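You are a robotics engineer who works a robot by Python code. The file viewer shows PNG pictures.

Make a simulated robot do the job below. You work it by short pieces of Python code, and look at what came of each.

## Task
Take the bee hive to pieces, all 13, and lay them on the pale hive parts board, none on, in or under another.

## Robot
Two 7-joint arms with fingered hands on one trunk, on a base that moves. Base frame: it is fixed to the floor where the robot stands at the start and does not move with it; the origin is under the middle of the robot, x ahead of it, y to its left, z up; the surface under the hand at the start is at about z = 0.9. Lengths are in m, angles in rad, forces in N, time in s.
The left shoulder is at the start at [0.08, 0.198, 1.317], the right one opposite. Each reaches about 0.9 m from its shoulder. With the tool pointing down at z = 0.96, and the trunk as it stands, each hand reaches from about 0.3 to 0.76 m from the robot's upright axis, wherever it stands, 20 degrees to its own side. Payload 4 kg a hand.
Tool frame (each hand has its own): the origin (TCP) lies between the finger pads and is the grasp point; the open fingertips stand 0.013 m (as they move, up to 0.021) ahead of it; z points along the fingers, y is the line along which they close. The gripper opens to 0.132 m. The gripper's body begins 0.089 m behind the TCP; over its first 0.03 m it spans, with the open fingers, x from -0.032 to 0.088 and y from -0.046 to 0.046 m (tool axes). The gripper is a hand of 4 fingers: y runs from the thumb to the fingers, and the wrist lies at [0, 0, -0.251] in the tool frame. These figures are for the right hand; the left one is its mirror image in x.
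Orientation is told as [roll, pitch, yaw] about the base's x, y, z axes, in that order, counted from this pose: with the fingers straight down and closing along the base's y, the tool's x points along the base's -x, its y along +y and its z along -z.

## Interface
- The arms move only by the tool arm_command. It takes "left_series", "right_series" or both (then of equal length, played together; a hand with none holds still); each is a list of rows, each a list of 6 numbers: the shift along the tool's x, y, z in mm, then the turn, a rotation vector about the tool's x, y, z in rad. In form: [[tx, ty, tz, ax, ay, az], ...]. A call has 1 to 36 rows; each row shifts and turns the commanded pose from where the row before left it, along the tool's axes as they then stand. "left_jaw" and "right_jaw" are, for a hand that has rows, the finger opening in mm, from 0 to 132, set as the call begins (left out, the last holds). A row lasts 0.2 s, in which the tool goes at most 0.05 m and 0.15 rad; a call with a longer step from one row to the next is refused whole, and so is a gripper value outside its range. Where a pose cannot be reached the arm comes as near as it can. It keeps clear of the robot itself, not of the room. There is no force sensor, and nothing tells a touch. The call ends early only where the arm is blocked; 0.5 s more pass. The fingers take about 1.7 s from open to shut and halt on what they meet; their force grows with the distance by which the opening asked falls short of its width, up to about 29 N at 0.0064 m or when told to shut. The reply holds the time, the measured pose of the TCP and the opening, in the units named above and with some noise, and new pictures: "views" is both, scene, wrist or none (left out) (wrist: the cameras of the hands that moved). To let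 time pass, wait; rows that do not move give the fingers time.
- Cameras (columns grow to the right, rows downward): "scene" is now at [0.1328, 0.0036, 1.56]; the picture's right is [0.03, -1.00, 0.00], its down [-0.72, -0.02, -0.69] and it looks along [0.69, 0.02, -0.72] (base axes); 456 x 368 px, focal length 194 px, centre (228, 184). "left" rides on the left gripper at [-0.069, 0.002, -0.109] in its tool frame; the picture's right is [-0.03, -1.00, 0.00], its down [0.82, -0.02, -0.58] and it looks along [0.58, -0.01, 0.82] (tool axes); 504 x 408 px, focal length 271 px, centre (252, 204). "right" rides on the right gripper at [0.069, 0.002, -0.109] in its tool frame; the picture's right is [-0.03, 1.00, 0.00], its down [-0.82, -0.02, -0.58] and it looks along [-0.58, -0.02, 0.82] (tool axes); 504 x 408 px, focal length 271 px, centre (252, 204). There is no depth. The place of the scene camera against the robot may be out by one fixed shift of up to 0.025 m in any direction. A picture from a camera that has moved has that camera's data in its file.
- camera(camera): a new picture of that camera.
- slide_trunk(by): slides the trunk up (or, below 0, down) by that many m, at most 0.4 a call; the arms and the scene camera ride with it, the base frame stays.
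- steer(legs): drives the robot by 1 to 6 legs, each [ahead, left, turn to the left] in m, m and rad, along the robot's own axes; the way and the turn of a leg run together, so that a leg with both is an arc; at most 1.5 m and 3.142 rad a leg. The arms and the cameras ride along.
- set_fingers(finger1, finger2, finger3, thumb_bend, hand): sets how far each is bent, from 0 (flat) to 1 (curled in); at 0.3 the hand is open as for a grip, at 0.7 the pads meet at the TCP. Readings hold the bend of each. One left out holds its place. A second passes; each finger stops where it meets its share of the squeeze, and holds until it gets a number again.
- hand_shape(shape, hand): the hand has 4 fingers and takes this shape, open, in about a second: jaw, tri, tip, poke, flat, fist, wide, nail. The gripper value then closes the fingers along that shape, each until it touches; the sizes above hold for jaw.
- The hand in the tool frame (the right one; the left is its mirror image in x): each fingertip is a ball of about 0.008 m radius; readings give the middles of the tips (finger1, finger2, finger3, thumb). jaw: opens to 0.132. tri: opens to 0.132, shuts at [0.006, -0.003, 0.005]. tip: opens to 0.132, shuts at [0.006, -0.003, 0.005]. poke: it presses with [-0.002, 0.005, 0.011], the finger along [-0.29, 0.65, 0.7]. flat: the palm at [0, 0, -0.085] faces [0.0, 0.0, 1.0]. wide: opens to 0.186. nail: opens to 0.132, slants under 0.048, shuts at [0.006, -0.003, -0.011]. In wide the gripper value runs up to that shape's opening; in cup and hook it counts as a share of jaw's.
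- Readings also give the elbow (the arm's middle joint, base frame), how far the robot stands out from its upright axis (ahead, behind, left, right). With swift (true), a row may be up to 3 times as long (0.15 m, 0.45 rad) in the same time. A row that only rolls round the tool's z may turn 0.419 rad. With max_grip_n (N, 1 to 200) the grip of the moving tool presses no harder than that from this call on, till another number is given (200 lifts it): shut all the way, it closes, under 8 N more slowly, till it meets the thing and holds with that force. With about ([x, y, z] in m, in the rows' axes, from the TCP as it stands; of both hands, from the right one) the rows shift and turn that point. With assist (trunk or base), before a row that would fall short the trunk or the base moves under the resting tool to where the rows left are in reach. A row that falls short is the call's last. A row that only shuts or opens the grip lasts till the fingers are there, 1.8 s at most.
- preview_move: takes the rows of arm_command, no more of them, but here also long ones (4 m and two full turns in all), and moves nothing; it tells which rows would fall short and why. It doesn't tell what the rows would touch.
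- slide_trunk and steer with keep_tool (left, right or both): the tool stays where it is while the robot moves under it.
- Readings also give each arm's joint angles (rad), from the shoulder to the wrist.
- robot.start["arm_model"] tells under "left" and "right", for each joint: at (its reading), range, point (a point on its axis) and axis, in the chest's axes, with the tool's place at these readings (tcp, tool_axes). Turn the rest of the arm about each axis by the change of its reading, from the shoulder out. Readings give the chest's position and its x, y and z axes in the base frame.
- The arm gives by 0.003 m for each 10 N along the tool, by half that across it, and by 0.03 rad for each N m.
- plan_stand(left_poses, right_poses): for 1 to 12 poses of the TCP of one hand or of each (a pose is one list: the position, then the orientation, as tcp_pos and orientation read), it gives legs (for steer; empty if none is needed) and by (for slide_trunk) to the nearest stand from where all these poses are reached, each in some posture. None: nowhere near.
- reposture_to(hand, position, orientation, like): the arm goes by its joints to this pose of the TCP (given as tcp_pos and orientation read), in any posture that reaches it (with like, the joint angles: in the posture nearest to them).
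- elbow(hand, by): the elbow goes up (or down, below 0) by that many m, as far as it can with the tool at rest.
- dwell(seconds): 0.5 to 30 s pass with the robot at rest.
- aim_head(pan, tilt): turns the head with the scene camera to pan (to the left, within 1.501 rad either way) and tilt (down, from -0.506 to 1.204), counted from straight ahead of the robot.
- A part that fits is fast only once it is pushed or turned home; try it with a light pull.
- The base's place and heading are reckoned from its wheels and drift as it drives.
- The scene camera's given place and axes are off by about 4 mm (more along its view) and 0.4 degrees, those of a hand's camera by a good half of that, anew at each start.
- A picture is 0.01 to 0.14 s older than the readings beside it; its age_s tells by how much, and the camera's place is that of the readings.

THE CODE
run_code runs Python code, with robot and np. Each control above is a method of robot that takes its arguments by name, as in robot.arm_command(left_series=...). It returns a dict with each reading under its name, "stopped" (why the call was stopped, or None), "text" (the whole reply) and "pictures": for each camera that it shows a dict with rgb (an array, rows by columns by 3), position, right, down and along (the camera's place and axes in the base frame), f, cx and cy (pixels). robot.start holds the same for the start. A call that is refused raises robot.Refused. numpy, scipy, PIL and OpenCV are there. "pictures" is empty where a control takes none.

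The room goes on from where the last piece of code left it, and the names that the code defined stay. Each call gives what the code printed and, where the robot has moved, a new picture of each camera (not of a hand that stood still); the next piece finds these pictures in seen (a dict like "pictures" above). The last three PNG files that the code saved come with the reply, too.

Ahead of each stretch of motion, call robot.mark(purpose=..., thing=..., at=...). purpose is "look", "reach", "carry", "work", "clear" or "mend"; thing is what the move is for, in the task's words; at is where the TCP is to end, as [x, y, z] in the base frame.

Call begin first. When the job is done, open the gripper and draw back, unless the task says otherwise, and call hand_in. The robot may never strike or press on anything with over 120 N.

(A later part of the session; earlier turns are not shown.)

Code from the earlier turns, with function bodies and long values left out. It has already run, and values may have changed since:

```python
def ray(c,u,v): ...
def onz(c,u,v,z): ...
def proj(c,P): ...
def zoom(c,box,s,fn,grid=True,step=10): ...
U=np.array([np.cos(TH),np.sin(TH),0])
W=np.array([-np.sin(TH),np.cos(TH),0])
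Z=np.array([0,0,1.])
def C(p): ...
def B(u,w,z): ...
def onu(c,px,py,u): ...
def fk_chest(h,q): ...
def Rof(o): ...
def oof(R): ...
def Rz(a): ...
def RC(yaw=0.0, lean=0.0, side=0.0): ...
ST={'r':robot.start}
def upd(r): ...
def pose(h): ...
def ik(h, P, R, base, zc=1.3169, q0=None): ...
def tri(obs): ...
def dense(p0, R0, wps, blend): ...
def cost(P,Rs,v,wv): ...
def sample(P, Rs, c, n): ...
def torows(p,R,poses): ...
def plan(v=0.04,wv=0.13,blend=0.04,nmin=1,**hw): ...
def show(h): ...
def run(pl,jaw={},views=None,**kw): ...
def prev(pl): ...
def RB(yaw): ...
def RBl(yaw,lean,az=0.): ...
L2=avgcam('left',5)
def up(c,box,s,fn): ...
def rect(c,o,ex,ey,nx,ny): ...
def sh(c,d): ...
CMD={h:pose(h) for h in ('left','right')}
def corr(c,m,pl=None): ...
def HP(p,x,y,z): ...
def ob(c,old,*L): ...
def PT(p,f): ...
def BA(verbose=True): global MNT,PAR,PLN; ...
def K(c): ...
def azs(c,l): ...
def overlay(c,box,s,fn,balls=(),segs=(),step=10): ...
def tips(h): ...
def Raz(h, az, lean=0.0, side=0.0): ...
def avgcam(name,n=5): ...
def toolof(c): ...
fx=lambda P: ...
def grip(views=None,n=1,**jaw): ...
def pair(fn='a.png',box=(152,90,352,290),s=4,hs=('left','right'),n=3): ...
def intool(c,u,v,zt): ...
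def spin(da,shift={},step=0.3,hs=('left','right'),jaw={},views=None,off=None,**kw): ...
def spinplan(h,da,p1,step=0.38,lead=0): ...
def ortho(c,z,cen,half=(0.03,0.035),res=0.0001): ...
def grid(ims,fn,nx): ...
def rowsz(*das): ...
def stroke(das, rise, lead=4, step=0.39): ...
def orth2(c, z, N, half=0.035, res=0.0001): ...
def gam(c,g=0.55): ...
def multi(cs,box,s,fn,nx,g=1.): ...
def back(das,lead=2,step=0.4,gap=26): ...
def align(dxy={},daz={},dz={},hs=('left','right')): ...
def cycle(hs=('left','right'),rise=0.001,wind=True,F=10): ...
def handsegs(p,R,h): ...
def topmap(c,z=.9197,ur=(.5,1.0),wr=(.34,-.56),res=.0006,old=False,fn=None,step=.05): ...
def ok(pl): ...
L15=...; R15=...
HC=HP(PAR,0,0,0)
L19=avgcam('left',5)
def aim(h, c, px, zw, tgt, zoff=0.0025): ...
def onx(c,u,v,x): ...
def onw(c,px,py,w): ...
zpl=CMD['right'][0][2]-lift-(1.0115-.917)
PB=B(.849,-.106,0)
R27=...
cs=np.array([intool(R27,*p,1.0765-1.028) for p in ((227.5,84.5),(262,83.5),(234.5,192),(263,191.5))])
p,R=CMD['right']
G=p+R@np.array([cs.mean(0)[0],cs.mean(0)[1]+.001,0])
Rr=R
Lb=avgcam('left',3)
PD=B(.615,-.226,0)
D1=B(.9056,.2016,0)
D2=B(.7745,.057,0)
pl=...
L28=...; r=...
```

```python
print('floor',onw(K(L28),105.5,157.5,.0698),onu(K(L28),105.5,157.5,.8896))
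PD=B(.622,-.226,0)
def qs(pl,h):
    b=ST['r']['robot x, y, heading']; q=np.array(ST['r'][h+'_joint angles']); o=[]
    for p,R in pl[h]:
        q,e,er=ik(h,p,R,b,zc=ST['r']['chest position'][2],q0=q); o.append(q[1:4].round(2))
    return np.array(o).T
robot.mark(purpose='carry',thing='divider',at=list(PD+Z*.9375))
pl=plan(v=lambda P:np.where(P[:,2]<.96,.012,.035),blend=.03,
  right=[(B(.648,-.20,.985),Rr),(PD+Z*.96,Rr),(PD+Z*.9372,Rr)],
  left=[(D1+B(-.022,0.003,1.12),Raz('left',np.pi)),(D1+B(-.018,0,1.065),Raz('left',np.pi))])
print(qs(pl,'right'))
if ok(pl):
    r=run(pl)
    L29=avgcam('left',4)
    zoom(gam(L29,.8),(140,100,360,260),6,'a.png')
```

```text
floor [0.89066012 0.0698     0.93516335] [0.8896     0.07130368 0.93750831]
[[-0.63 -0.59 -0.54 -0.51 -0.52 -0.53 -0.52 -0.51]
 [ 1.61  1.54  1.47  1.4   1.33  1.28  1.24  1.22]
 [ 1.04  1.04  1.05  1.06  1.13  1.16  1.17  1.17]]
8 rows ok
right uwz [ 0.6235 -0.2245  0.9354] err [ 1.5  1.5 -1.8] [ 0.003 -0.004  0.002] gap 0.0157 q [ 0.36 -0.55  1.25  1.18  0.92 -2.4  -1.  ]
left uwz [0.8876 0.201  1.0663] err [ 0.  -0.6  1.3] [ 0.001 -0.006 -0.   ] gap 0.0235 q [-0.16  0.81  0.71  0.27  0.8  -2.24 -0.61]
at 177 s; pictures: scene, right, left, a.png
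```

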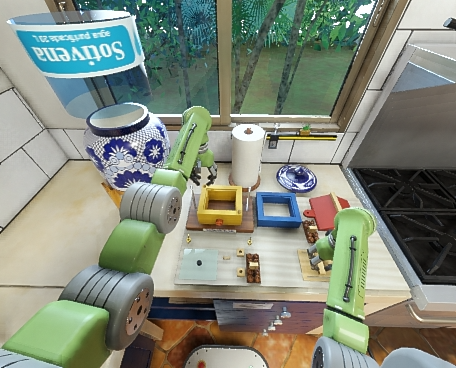

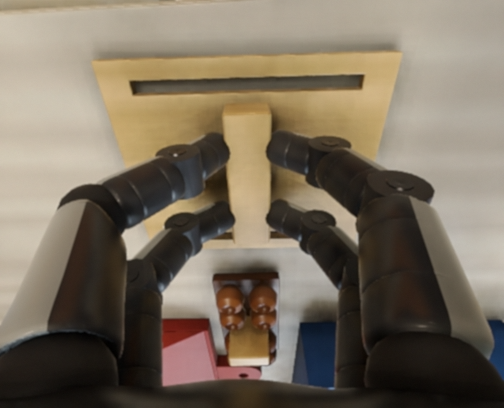

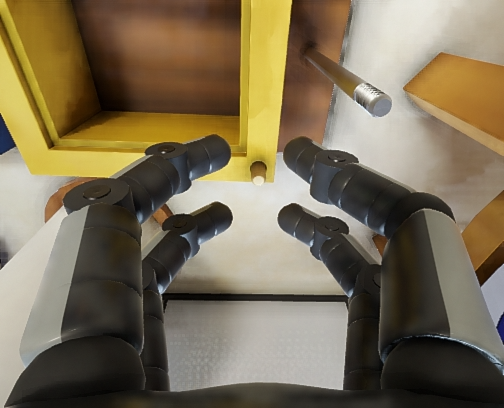

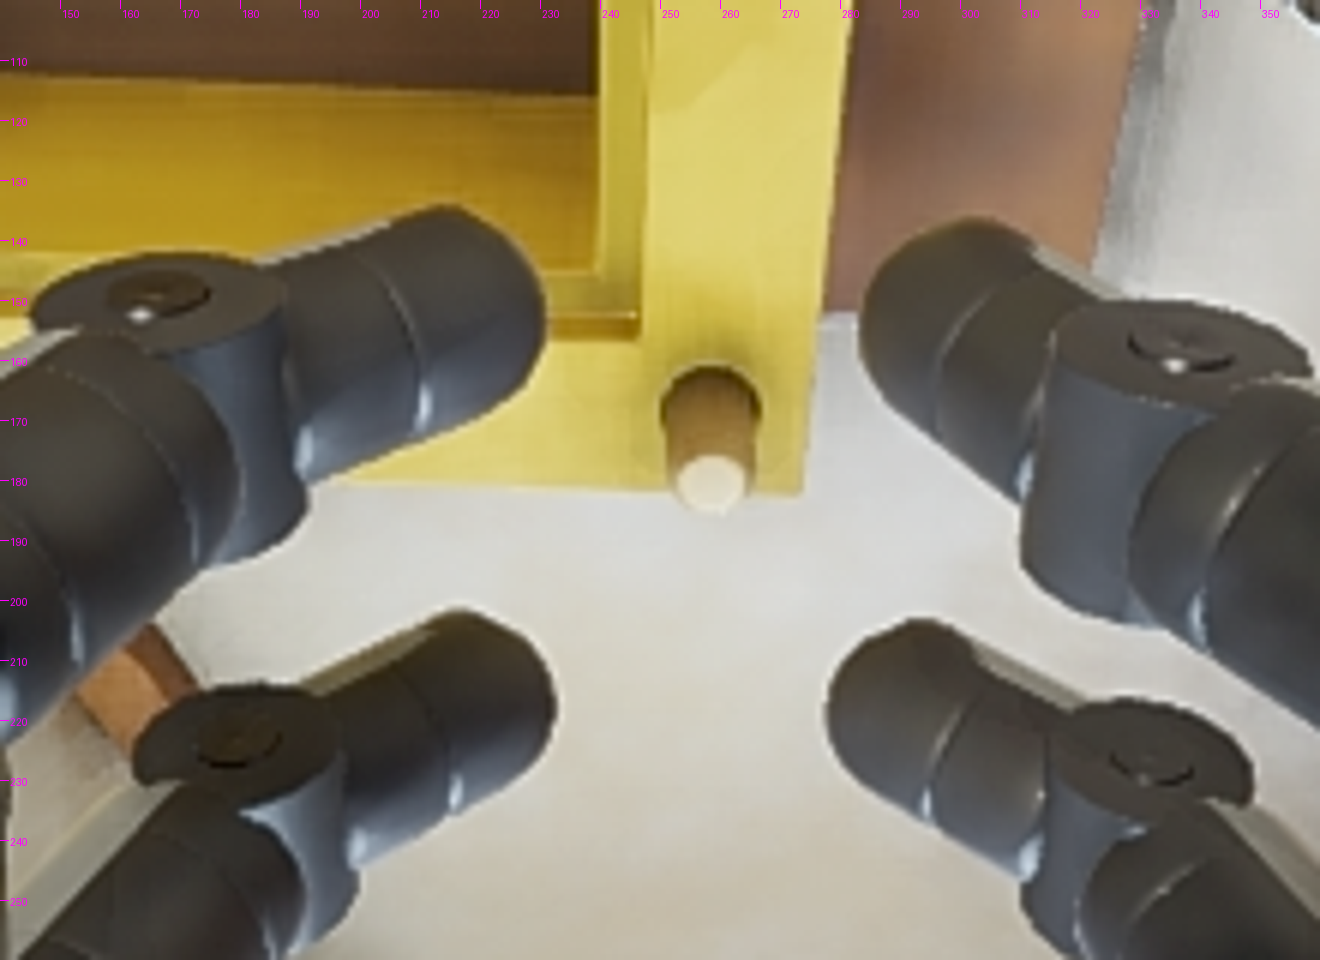

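```python
zt=1.066
print((intool(L29,258.5,168.3,zt-1.0115)*1000).round(1),[(intool(L29,258.3,180.5,zt-z)*1000).round(1) for z in (1.024,1.027,1.03)])
robot.mark(purpose='clear',thing='divider',at=list(PD+Z*.98))
r=grip(right=36)
G=aim('left',L29,(258.5,168.3),1.0115,(.018,-.001),zoff=.001); Rl=CMD['left'][1]
robot.mark(purpose='reach',thing='rear dowel',at=list(G+Z*1.025))
pl=plan(v=lambda P:np.where(P@W>.1,.014,.035),blend=.02,left=[(G+Z*1.05,Rl),(G+Z*1.0245,Rl)],right=[(PD+B(.005,0,.975),Rr),(B(.71,-.19,1.04),Raz('right',3.7,.08))])
if ok(pl):
    r=run(pl)
    La=avgcam('left',3)
    r=grip(left=0,max_grip_n=12); print(r['left_fingertips'])
    Lb=avgcam('left',3)
    multi([La,Lb],(192,140,322,270),6,'a.png',2,g=.8)
```

```text
[16.7 -3.8 54.5] [array([19. , -3.5, 42. ]), array([17.2, -3.4, 39. ]), array([15.4, -3.3, 36. ])]
right uwz [ 0.6235 -0.2245  0.9355] err [ 1.5  1.5 -1.7] [ 0.003 -0.004  0.002] gap 0.0358 q [ 0.36 -0.55  1.26  1.18  0.92 -2.4  -1.  ]
in tool [16.7 -3.8 54.5] -> cmd [0.8863 0.2044 0.    ]
7 rows ok
left uwz [0.8857 0.2018 1.0256] err [-0.6 -2.6  1.1] [ 0.001 -0.004 -0.   ] gap 0.0235 q [-0.16  0.76  0.64  0.33  0.73 -2.13 -0.68]
right uwz [ 0.7128 -0.1887  1.0391] err [ 2.8  1.3 -0.9] [ 0.008 -0.004  0.001] gap 0.0358 q [ 0.22 -0.28  1.38  0.97  1.11 -2.62 -1.25]
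left uwz [0.8862 0.2022 1.0258] err [-0.1 -2.2  1.3] [ 0.001 -0.004 -0.   ] gap 0.0 q [-0.16  0.76  0.64  0.33  0.73 -2.13 -0.68]
[[-0.0189, 0.0087, 0.0044], [0.0179, 0.0105, 0.0048], [0.0177, -0.0112, 0.0055], [-0.0175, -0.0052, 0.0048]]
at 182 s; pictures: scene, right, left, a.png
```

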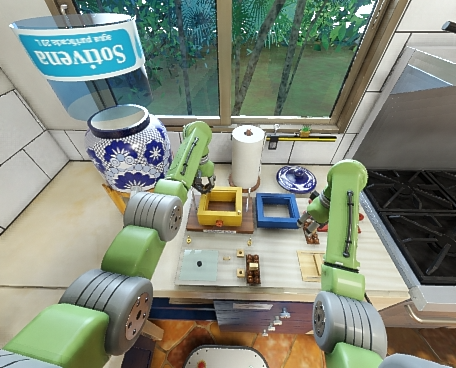

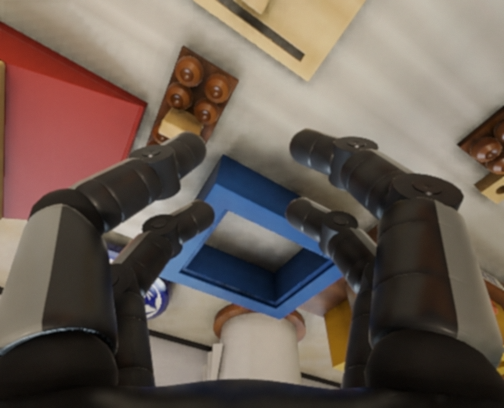

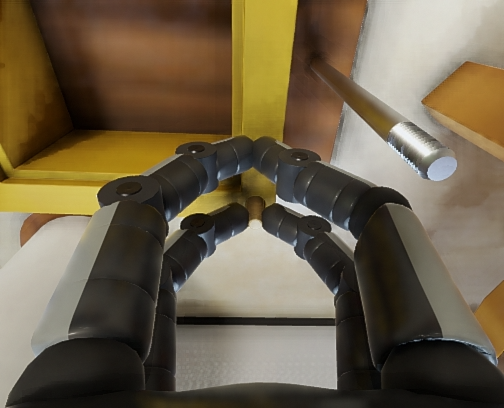

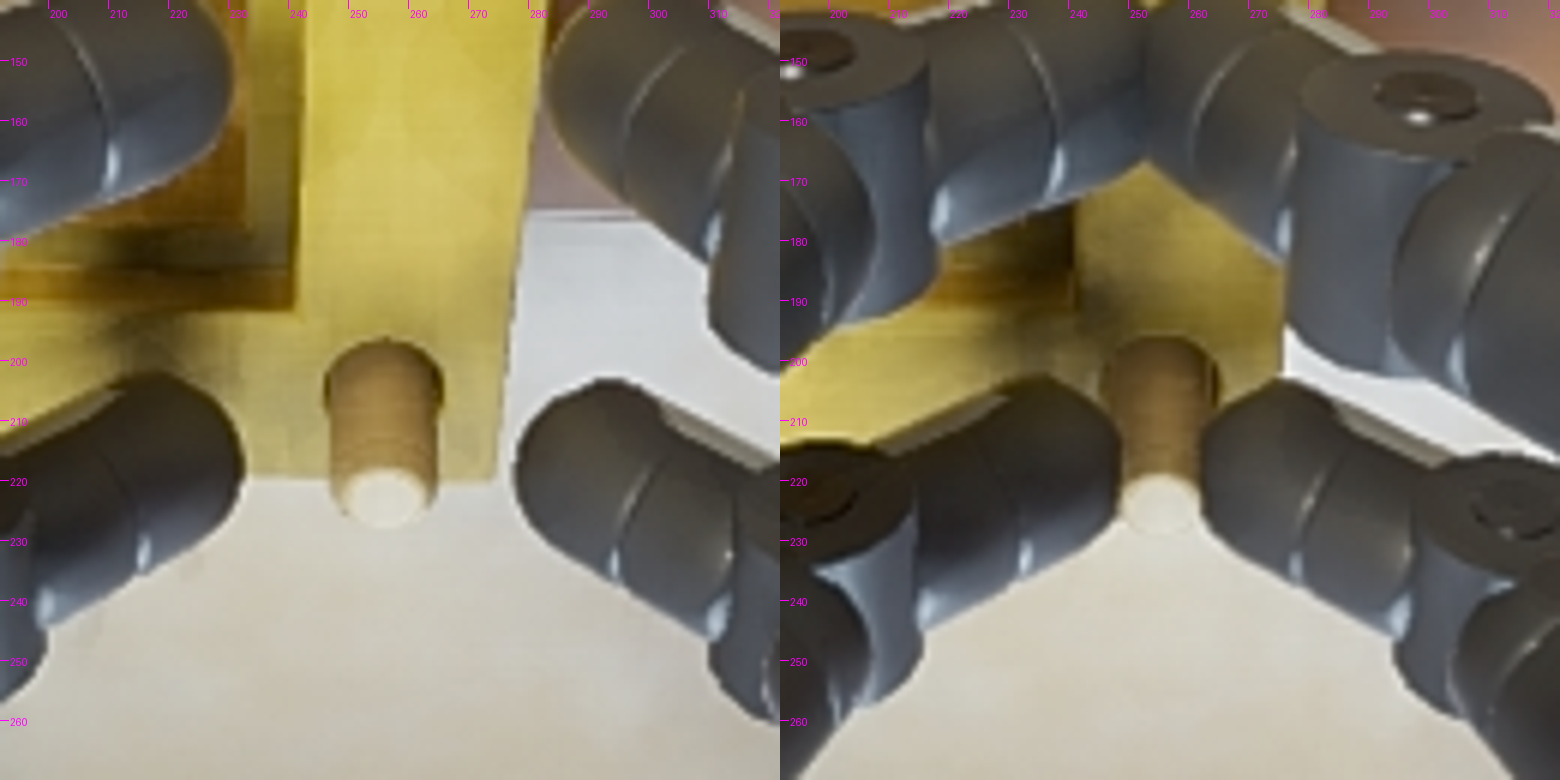

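```python
robot.mark(purpose='carry',thing='rear dowel',at=list(G+Z*1.06))
r=run({'left':[(G+Z*(1.0245+d),Rl) for d in (.003,.008,.015,.023,.031,.036)]}); print(r['left_fingertips'])
L30=avgcam('left',4)
zoom(gam(L30,.8),(212,150,302,250),10,'a.png',step=5)
```

```text
left uwz [0.8853 0.2013 1.0613] err [-1.1 -3.2  0.8] [ 0.001 -0.004 -0.   ] gap 0.0 q [-0.16  0.78  0.71  0.28  0.78 -2.21 -0.63]
[[-0.018, 0.0072, 0.0054], [0.018, 0.0104, 0.0045], [0.0178, -0.0101, 0.0041], [-0.0182, -0.0028, 0.0052]]
at 184 s; pictures: scene, left, a.png
```

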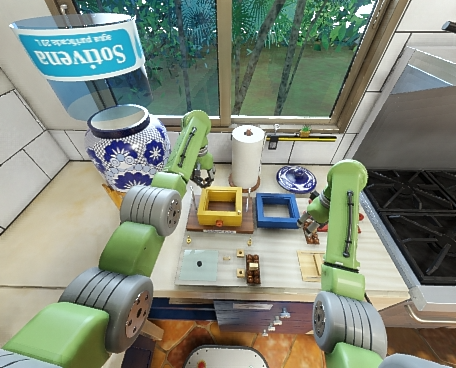

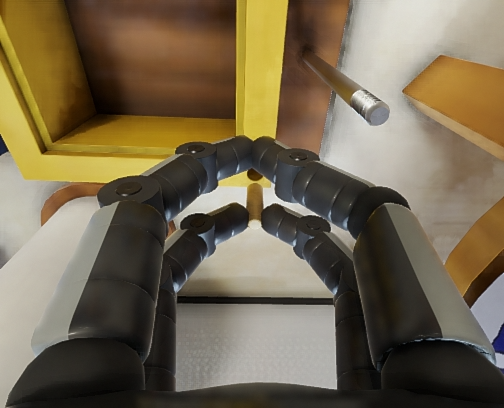

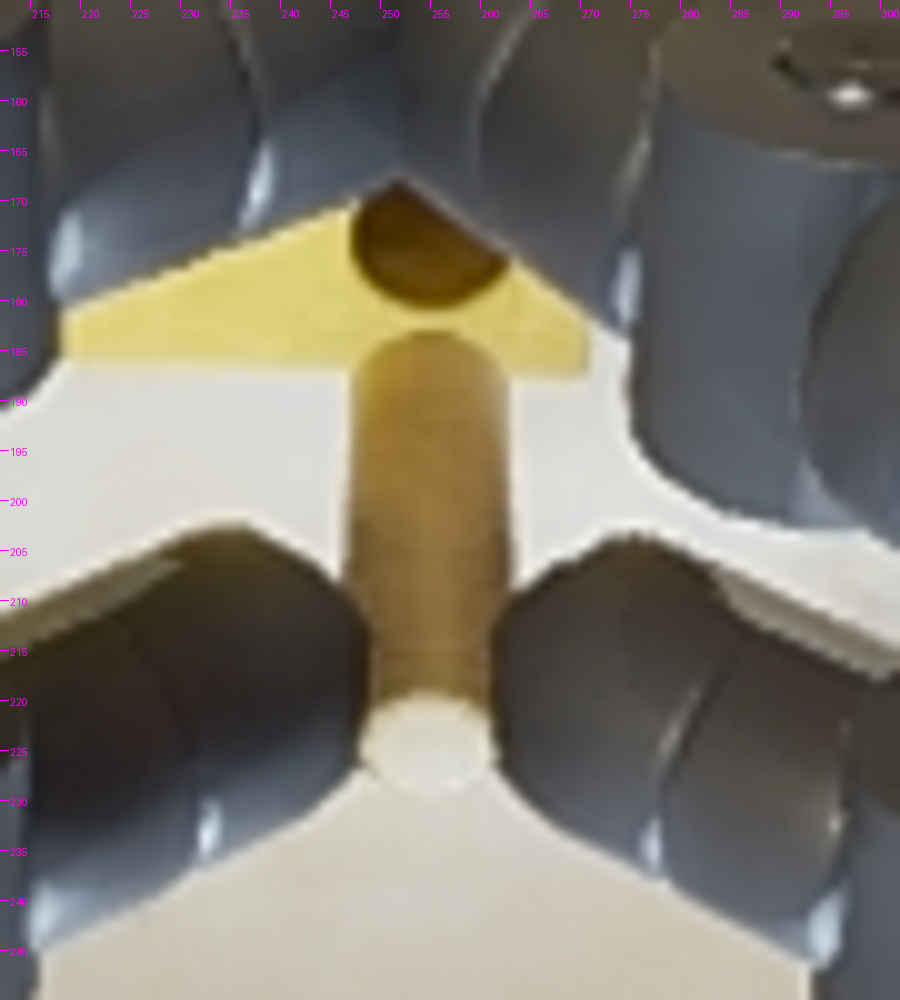

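```python
top=intool(L30,254.6,224,-.0022); print((top*1000).round(1),[(intool(L30,255,189.3,z)*1000).round(1) for z in (.028,.032,.036)])
BA_=B(.6602,.053,0); BB_=B(.5895,.0532,0)
R90=Raz('left',np.pi/2)
GA=BA_-R90@np.array([top[0],top[1],0])+B(0.0005,.002,0); GA[2]=0
robot.mark(purpose='carry',thing='rear dowel',at=list(GA+Z*.965))
pl=plan(v=lambda P:np.where(P[:,2]<.99,.015,.038),blend=.04,left=[(B(.85,.15,1.078),Raz('left',2.9)),(B(.70,.10,1.065),Raz('left',1.85,.04)),(GA+Z*1.01,R90),(GA+Z*.965,R90)])
print(qs(pl,'left')[0])
if ok(pl):
    r=run(pl); print(r['left_fingertips'])
    L31=avgcam('left',4)
    zoom(gam(L31,.8),(212,150,302,250),10,'a.png',step=5)
```

```text
[18.9 -0.8 -2.2] [array([16.9, -1.2, 28. ]), array([19.4, -1.3, 32. ]), array([21.9, -1.4, 36. ])]
[ 0.79  0.7   0.59  0.51  0.41  0.32  0.23  0.14  0.06 -0.01 -0.08 -0.14
 -0.16 -0.16 -0.16 -0.15]
16 rows ok
left uwz [0.6585 0.0702 0.9666] err [-1.4 -3.7  1.6] [-0.001  0.001 -0.001] gap 0.0 q [-0.55 -0.22  1.21  0.89  0.91 -2.4  -1.68]
[[-0.018, 0.0072, 0.0054], [0.018, 0.0104, 0.0045], [0.0178, -0.0101, 0.0041], [-0.0182, -0.0028, 0.0052]]
at 189 s; pictures: scene, left, a.png
```

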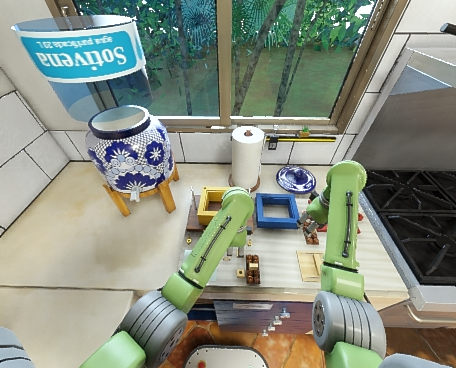

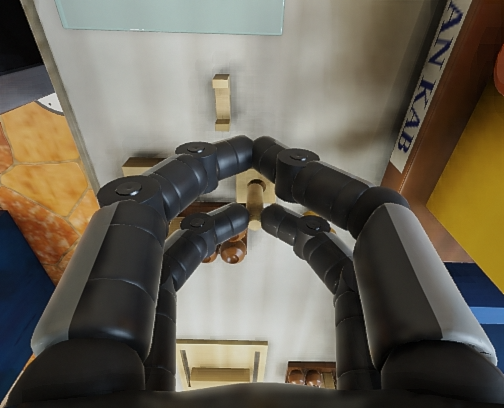

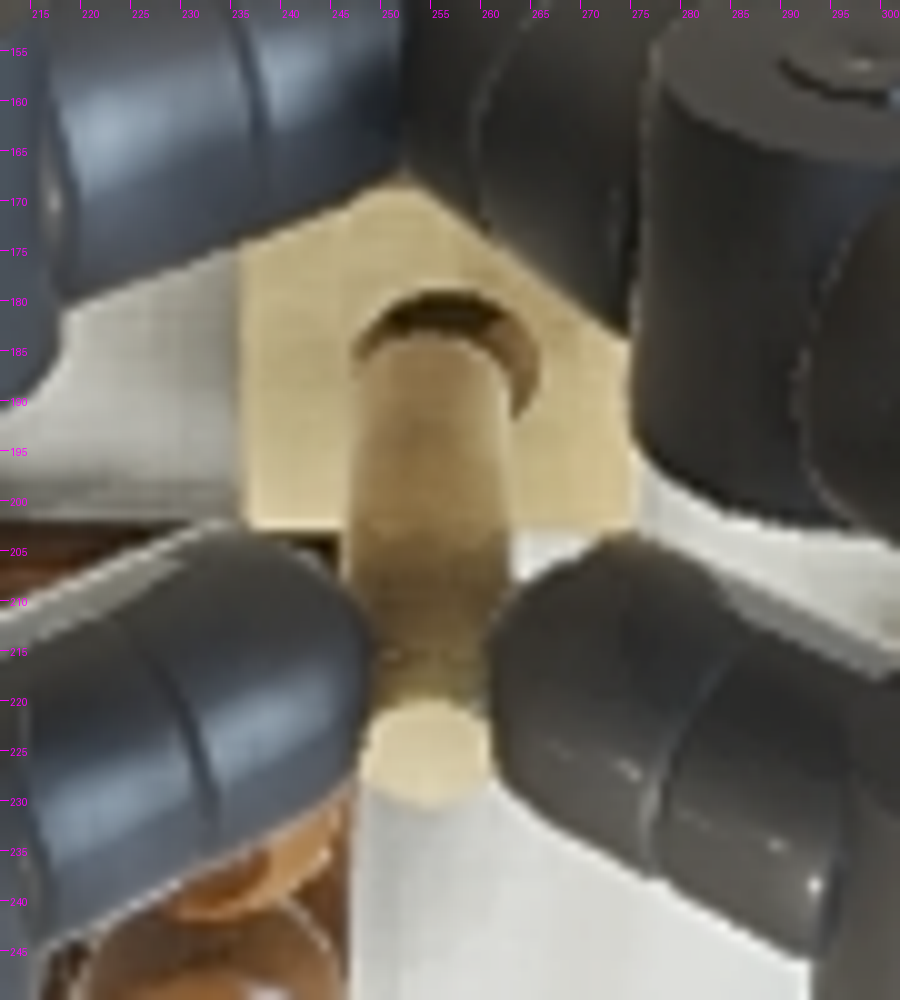

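```python
bot=intool(L31,254.8,189.6,.031); hole=intool(L31,256.5,186.8,.9663-.926); print((bot*1000).round(1),(hole*1000).round(1))
p,R=CMD['left']; GA=p+R@np.array([hole[0]-bot[0],hole[1]-bot[1],0]); GA[2]=0
r=run({'left':[(p+(GA+Z*.965-p)*.8-Z*.002,R),(GA+Z*.96,R),(GA+Z*.957,R)]})
L32=avgcam('left',4)
zoom(gam(L32,.8),(212,150,302,250),10,'a.png',step=5)
```

```text
[19.  -1.1 31. ] [22.7 -2.4 40.3]
left uwz [0.659  0.0693 0.9574] err [-2.2 -0.8  0.4] [ 0.001  0.001 -0.003] gap 0.0 q [-0.55 -0.2   1.17  0.89  0.89 -2.37 -1.7 ]
at 190 s; pictures: scene, left, a.png
```

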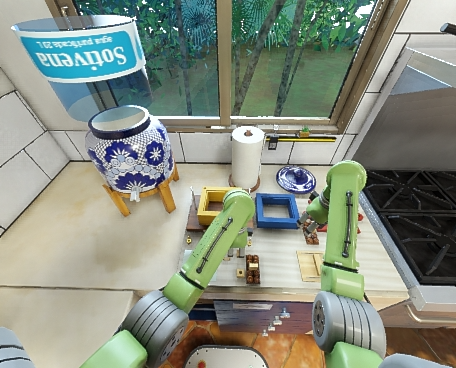

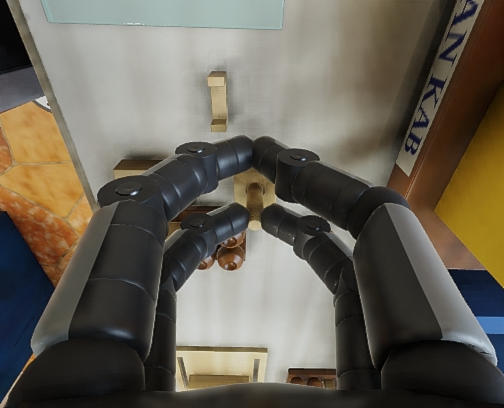

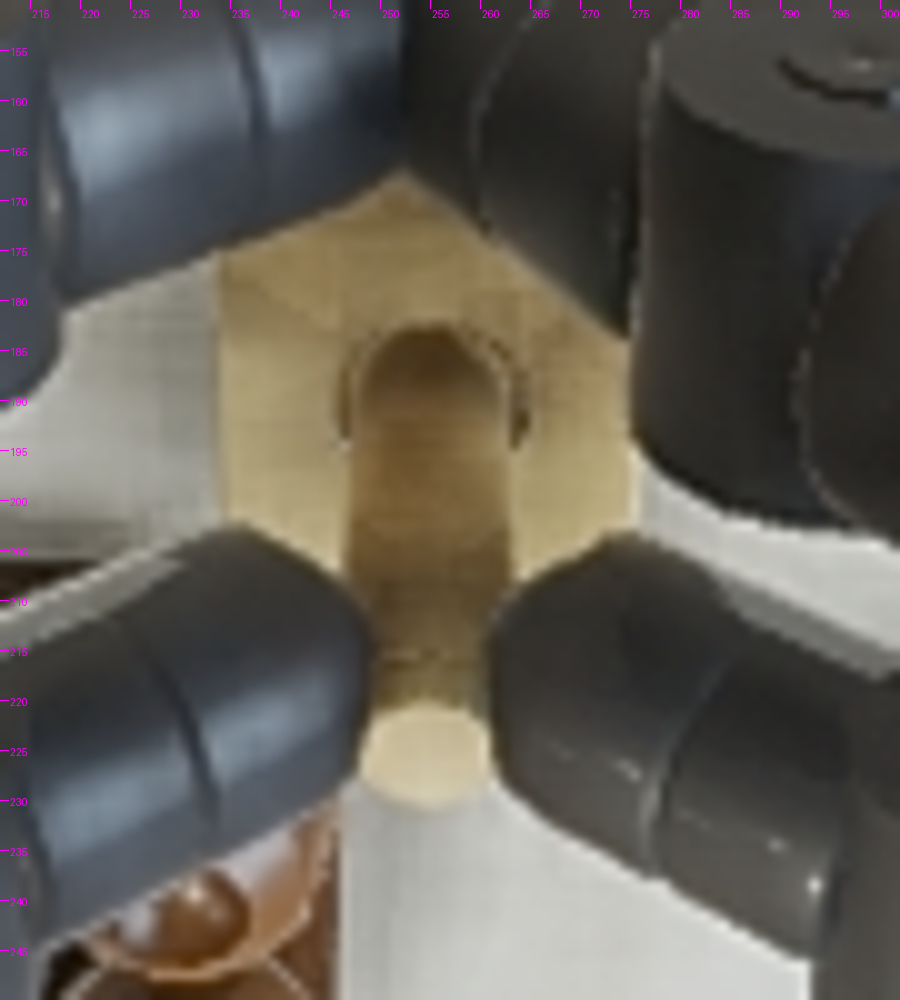

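```python
GA=GA+R90@np.array([.0004,-.0002,0])
r=run({'left':[(GA+Z*z,R90) for z in (.954,.951,.9485,.947)]})
La=avgcam('left',3)
robot.mark(purpose='clear',thing='rear dowel',at=list(GA+Z*.98))
r=grip(left=24)
Lb=avgcam('left',3)
multi([La,Lb],(212,150,302,250),8,'a.png',2,g=.8)
G=D2-R90@np.array([.018,-.001,0])+B(.001,.002,0); G[2]=0
robot.mark(purpose='reach',thing='front dowel',at=list(G+Z*1.055))
pl=plan(v=lambda P:np.where(P[:,2]<.965,.02,.038),blend=.03,left=[(GA+Z*1.0,R90),(B(.71,.076,1.07),Raz('left',np.pi/2,.03)),(G+Z*1.07,R90),(G+Z*1.052,R90)])
if ok(pl):
    r=run(pl); L33=avgcam('left',4)
    zoom(gam(L33,.8),(60,20,360,260),4,'b.png')
```

```text
left uwz [0.6594 0.069  0.9484] err [-2.  -0.8  1.4] [-0.001  0.001 -0.003] gap 0.0 q [-0.55 -0.19  1.14  0.9   0.87 -2.34 -1.72]
left uwz [0.66   0.0674 0.9473] err [-1.4 -2.3  0.3] [-0.001  0.001 -0.003] gap 0.0244 q [-0.55 -0.19  1.14  0.9   0.87 -2.34 -1.72]
7 rows ok
left uwz [0.773  0.0747 1.0547] err [-1.5 -2.3  2.7] [ 0.001 -0.001 -0.003] gap 0.0245 q [-0.43  0.33  1.06  0.53  0.96 -2.48 -1.75]
at 193 s; pictures: scene, left, a.png, b.png
```

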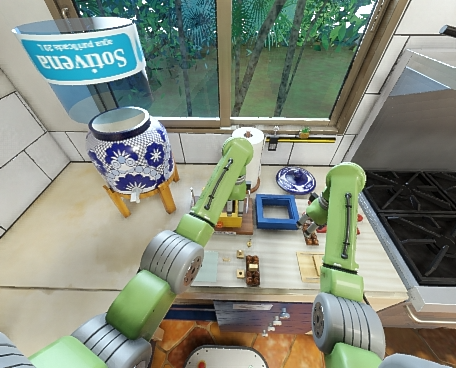

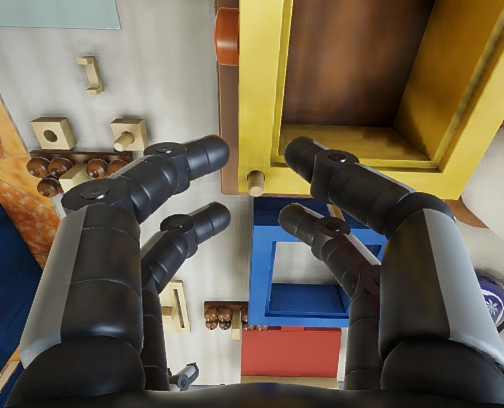

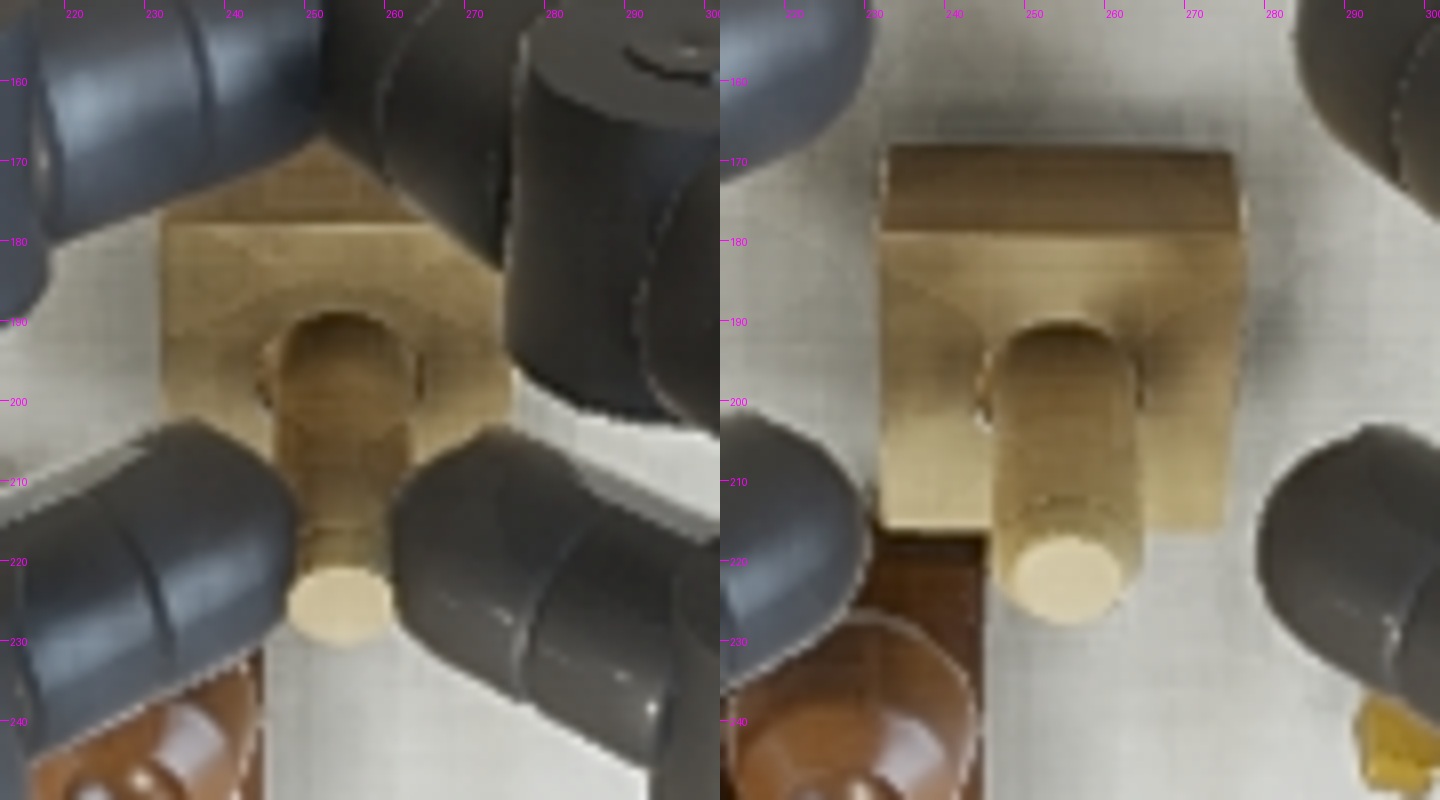

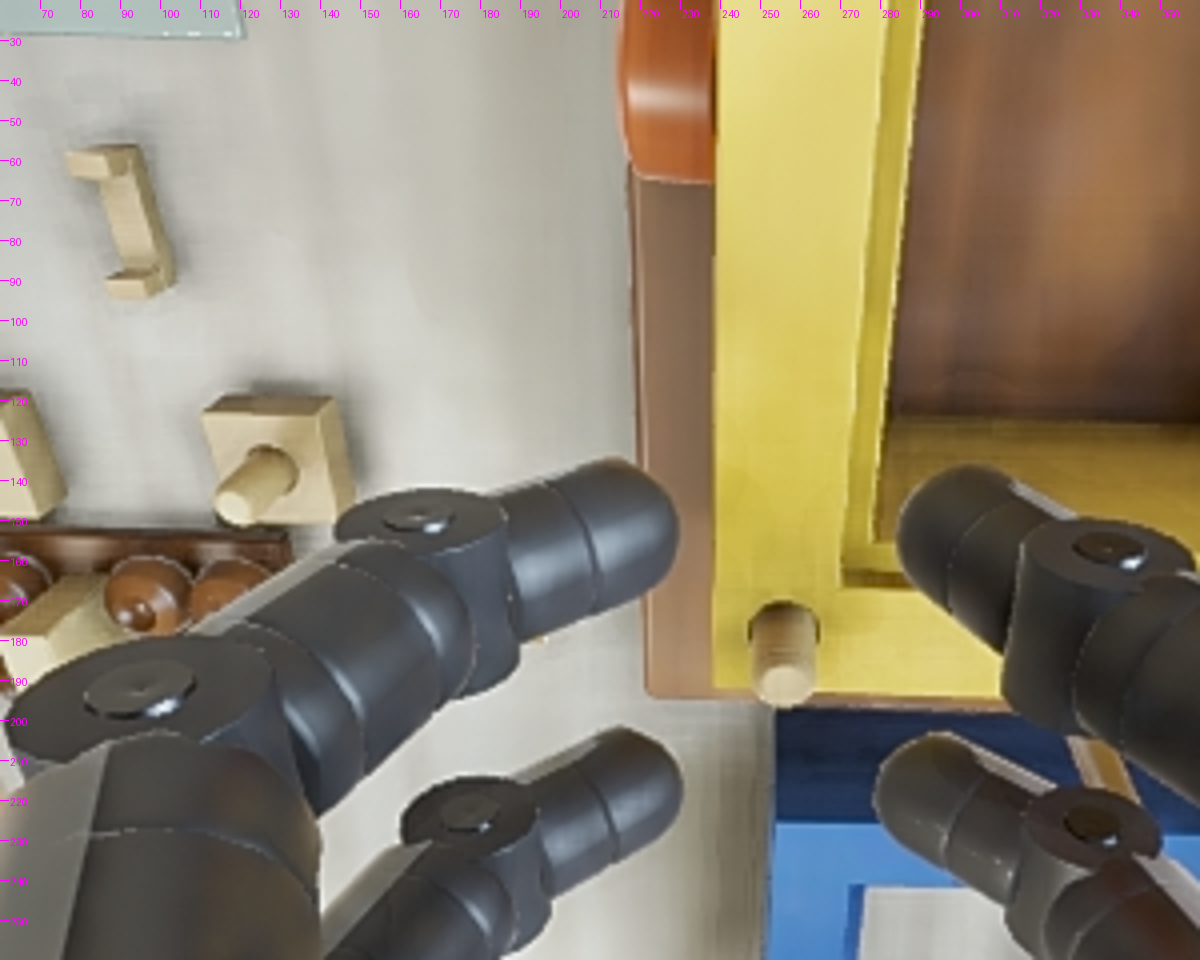

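```python
G=aim('left',L33,(256,177.5),1.0115,(.018,-.001),zoff=.0018)
robot.mark(purpose='reach',thing='front dowel',at=list(G+Z*1.025))
r=run(plan(v=.014,blend=.01,left=[(G+Z*1.042,R90),(G+Z*1.024,R90)]))
La=avgcam('left',3)
r=grip(left=0,max_grip_n=12); print(r['left_fingertips'])
Lb=avgcam('left',3)
multi([La,Lb],(212,150,302,250),8,'a.png',2,g=.8)
tt=r['left_fingertips']
if tt[1][1]-tt[2][1]>.018:
    GB=GA+(BB_-BA_)
    robot.mark(purpose='carry',thing='front dowel',at=list(GB+Z*.96))
    pl=plan(v=lambda P:np.where(P[:,2]<.98,.014,np.where((P@U>.77)&(P[:,2]<1.05),.009,.036)),blend=[.012,.03,.025],left=[(G+Z*1.066,R90),(B(.68,.072,1.04),Raz('left',np.pi/2,.02)),(GB+Z*1.0,R90),(GB+Z*.9615,R90)])
    print(qs(pl,'left')[0])
    if ok(pl):
        r=run(pl); L34=avgcam('left',4)
        zoom(gam(L34,.8),(212,150,302,250),10,'b.png',step=5)
```

```text
in tool [16.9 -2.  42.3] -> cmd [0.7755 0.0781 0.    ]
left uwz [0.7746 0.076  1.0257] err [-0.9 -2.1  1.7] [ 0.001 -0.002 -0.001] gap 0.0245 q [-0.43  0.31  0.98  0.58  0.9  -2.39 -1.81]
left uwz [0.7749 0.0761 1.0254] err [-0.6 -2.   1.4] [ 0.001 -0.002 -0.001] gap 0.0 q [-0.43  0.31  0.98  0.58  0.9  -2.39 -1.81]
[[-0.0173, 0.0082, 0.0062], [0.0181, 0.011, 0.0051], [0.0179, -0.0121, 0.0054], [-0.0179, -0.0051, 0.0046]]
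[ 0.35  0.36  0.36  0.34  0.17 -0.   -0.16 -0.3  -0.43 -0.49 -0.48 -0.48]
12 rows ok
left uwz [0.5891 0.0688 0.9621] err [-1.6 -1.1  0.6] [ 0.003  0.    -0.001] gap 0.0 q [-0.65 -0.51  1.37  1.01  0.89 -2.38 -1.59]
at 199 s; pictures: scene, left, a.png, b.png
```

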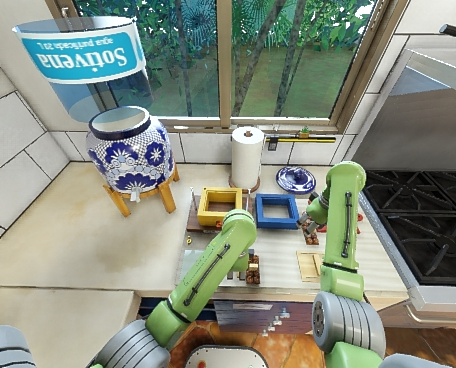

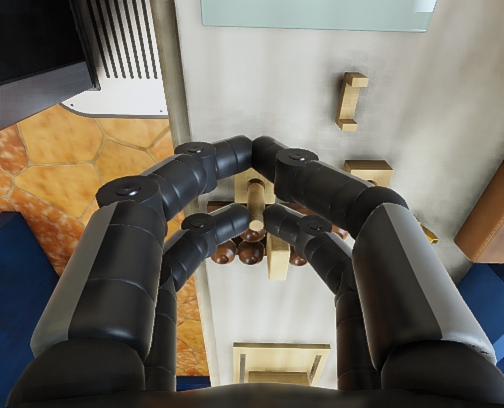

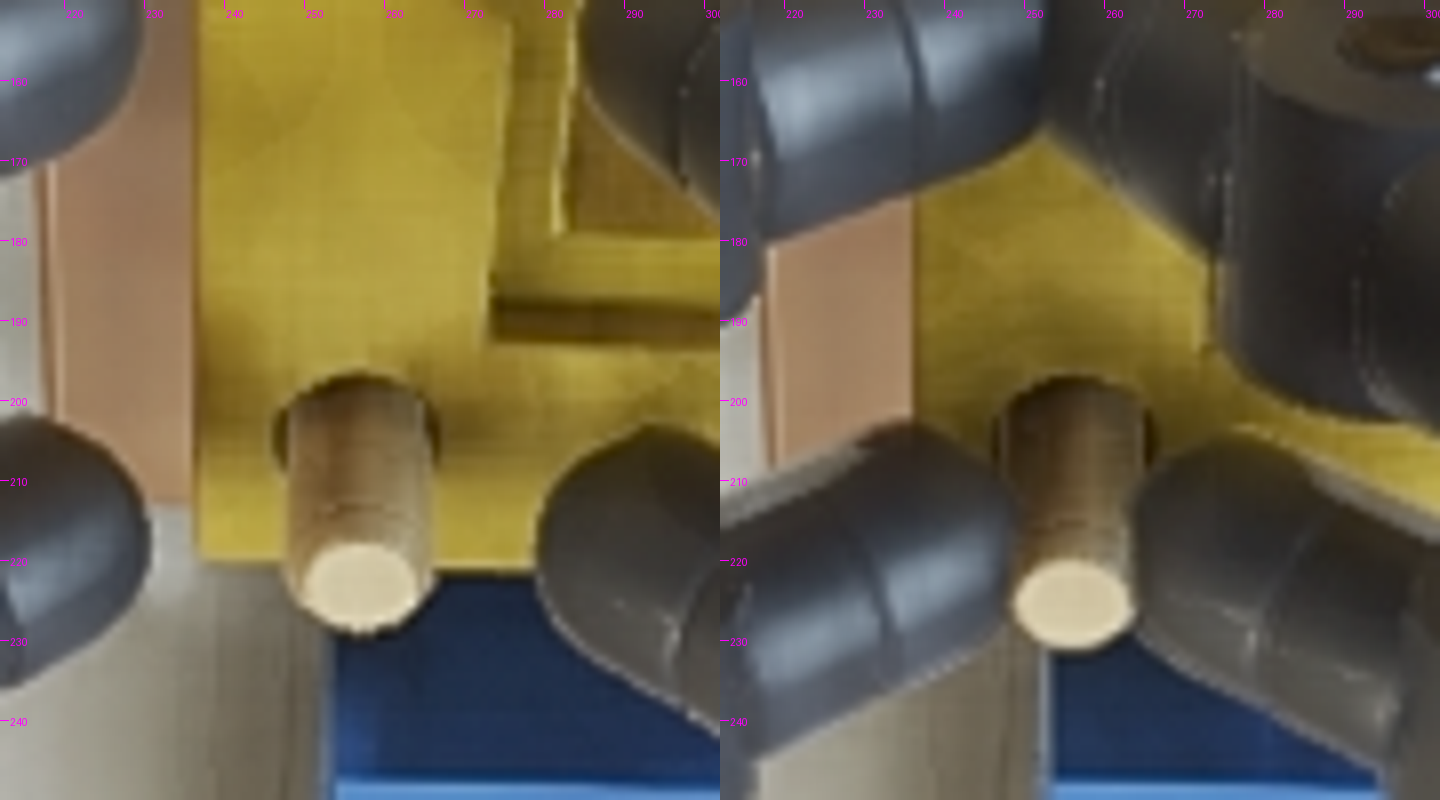

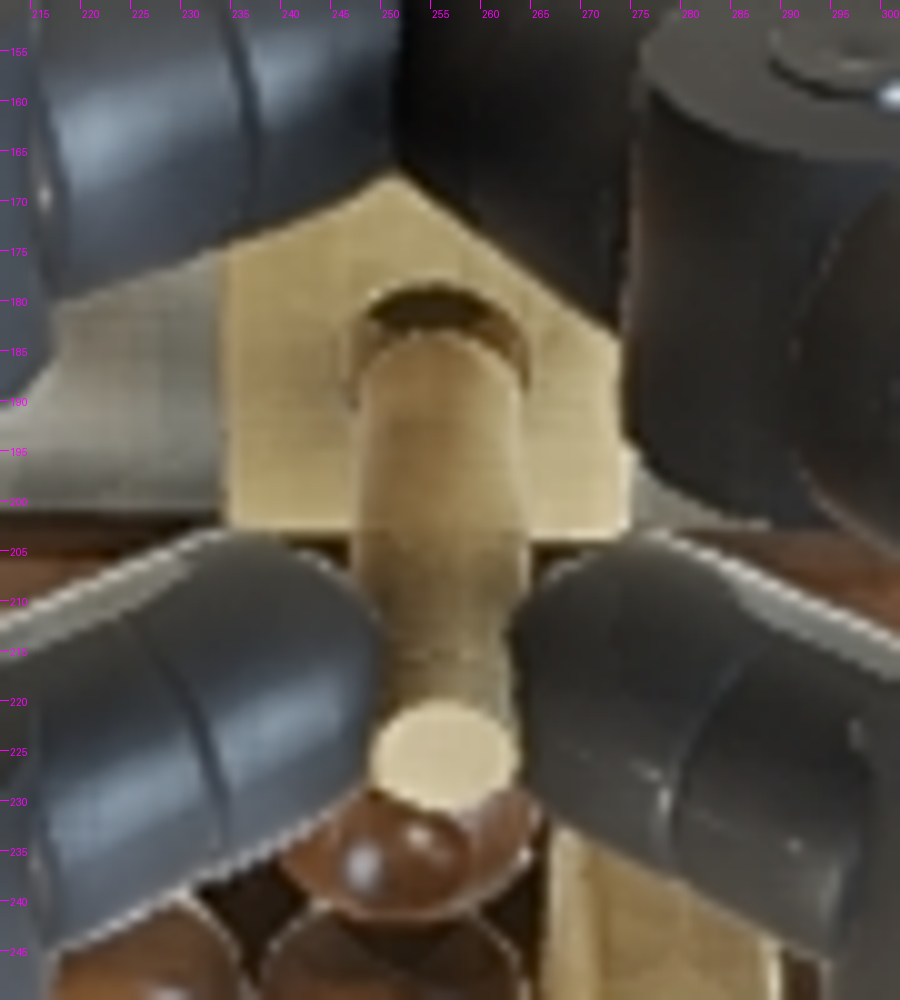

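```python
r=run({'left':[(GB+Z*z,R90) for z in (.958,.954,.951,.948,.9455)]})
La=avgcam('left',3)
robot.mark(purpose='clear',thing='front dowel',at=list(GB+Z*.98))
r=grip(left=24)
Lb=avgcam('left',3)
multi([La,Lb],(212,150,302,250),8,'a.png',2,g=.8)
zoom(gam(Lb,.8),(300,50,420,170),8,'b.png',step=5)
k=K(L28)
for z in (.97,.975,.98): print(z,[C(onz(k,*p,z)).round(4) for p in ((73.8,18),(112,15),(78.5,35),(117.5,32))])
print('L33',[C(onz(K(L33),*p,.975)).round(4) for p in ((218,63.5),(238,65))])
print('face',onu(corr(L2,MNT['left'],PLN),360,215,.751),onu(K(L15),5,305,.755))
zoom(gam(L19,.8),(110,155,165,205),16,'c.png',step=5)
```

```text
left uwz [0.5896 0.0685 0.9474] err [-1.1 -1.4  1.9] [ 0.003 -0.001 -0.001] gap 0.0 q [-0.65 -0.5   1.32  1.02  0.86 -2.33 -1.63]
left uwz [0.5902 0.0695 0.9458] err [-0.4 -0.4  0.3] [ 0.003 -0.001 -0.001] gap 0.0246 q [-0.65 -0.5   1.32  1.02  0.86 -2.33 -1.63]
0.97 [array([0.7503, 0.1221, 0.97  ]), array([0.7519, 0.1539, 0.97  ]), array([0.762, 0.12 , 0.97 ]), array([0.7637, 0.1535, 0.97  ])]
0.975 [array([0.7503, 0.1247, 0.975 ]), array([0.7519, 0.1559, 0.975 ]), array([0.7618, 0.1226, 0.975 ]), array([0.7634, 0.1556, 0.975 ])]
0.98 [array([0.7503, 0.1274, 0.98  ]), array([0.7519, 0.158 , 0.98  ]), array([0.7616, 0.1253, 0.98  ]), array([0.7632, 0.1576, 0.98  ])]
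L33 [array([0.7523, 0.12  , 0.975 ]), array([0.7649, 0.1193, 0.975 ])]
face [0.751      0.13330356 0.97137399] [0.755      0.1321658  0.96952171]
at 202 s; pictures: scene, left, a.png, b.png, c.png
```

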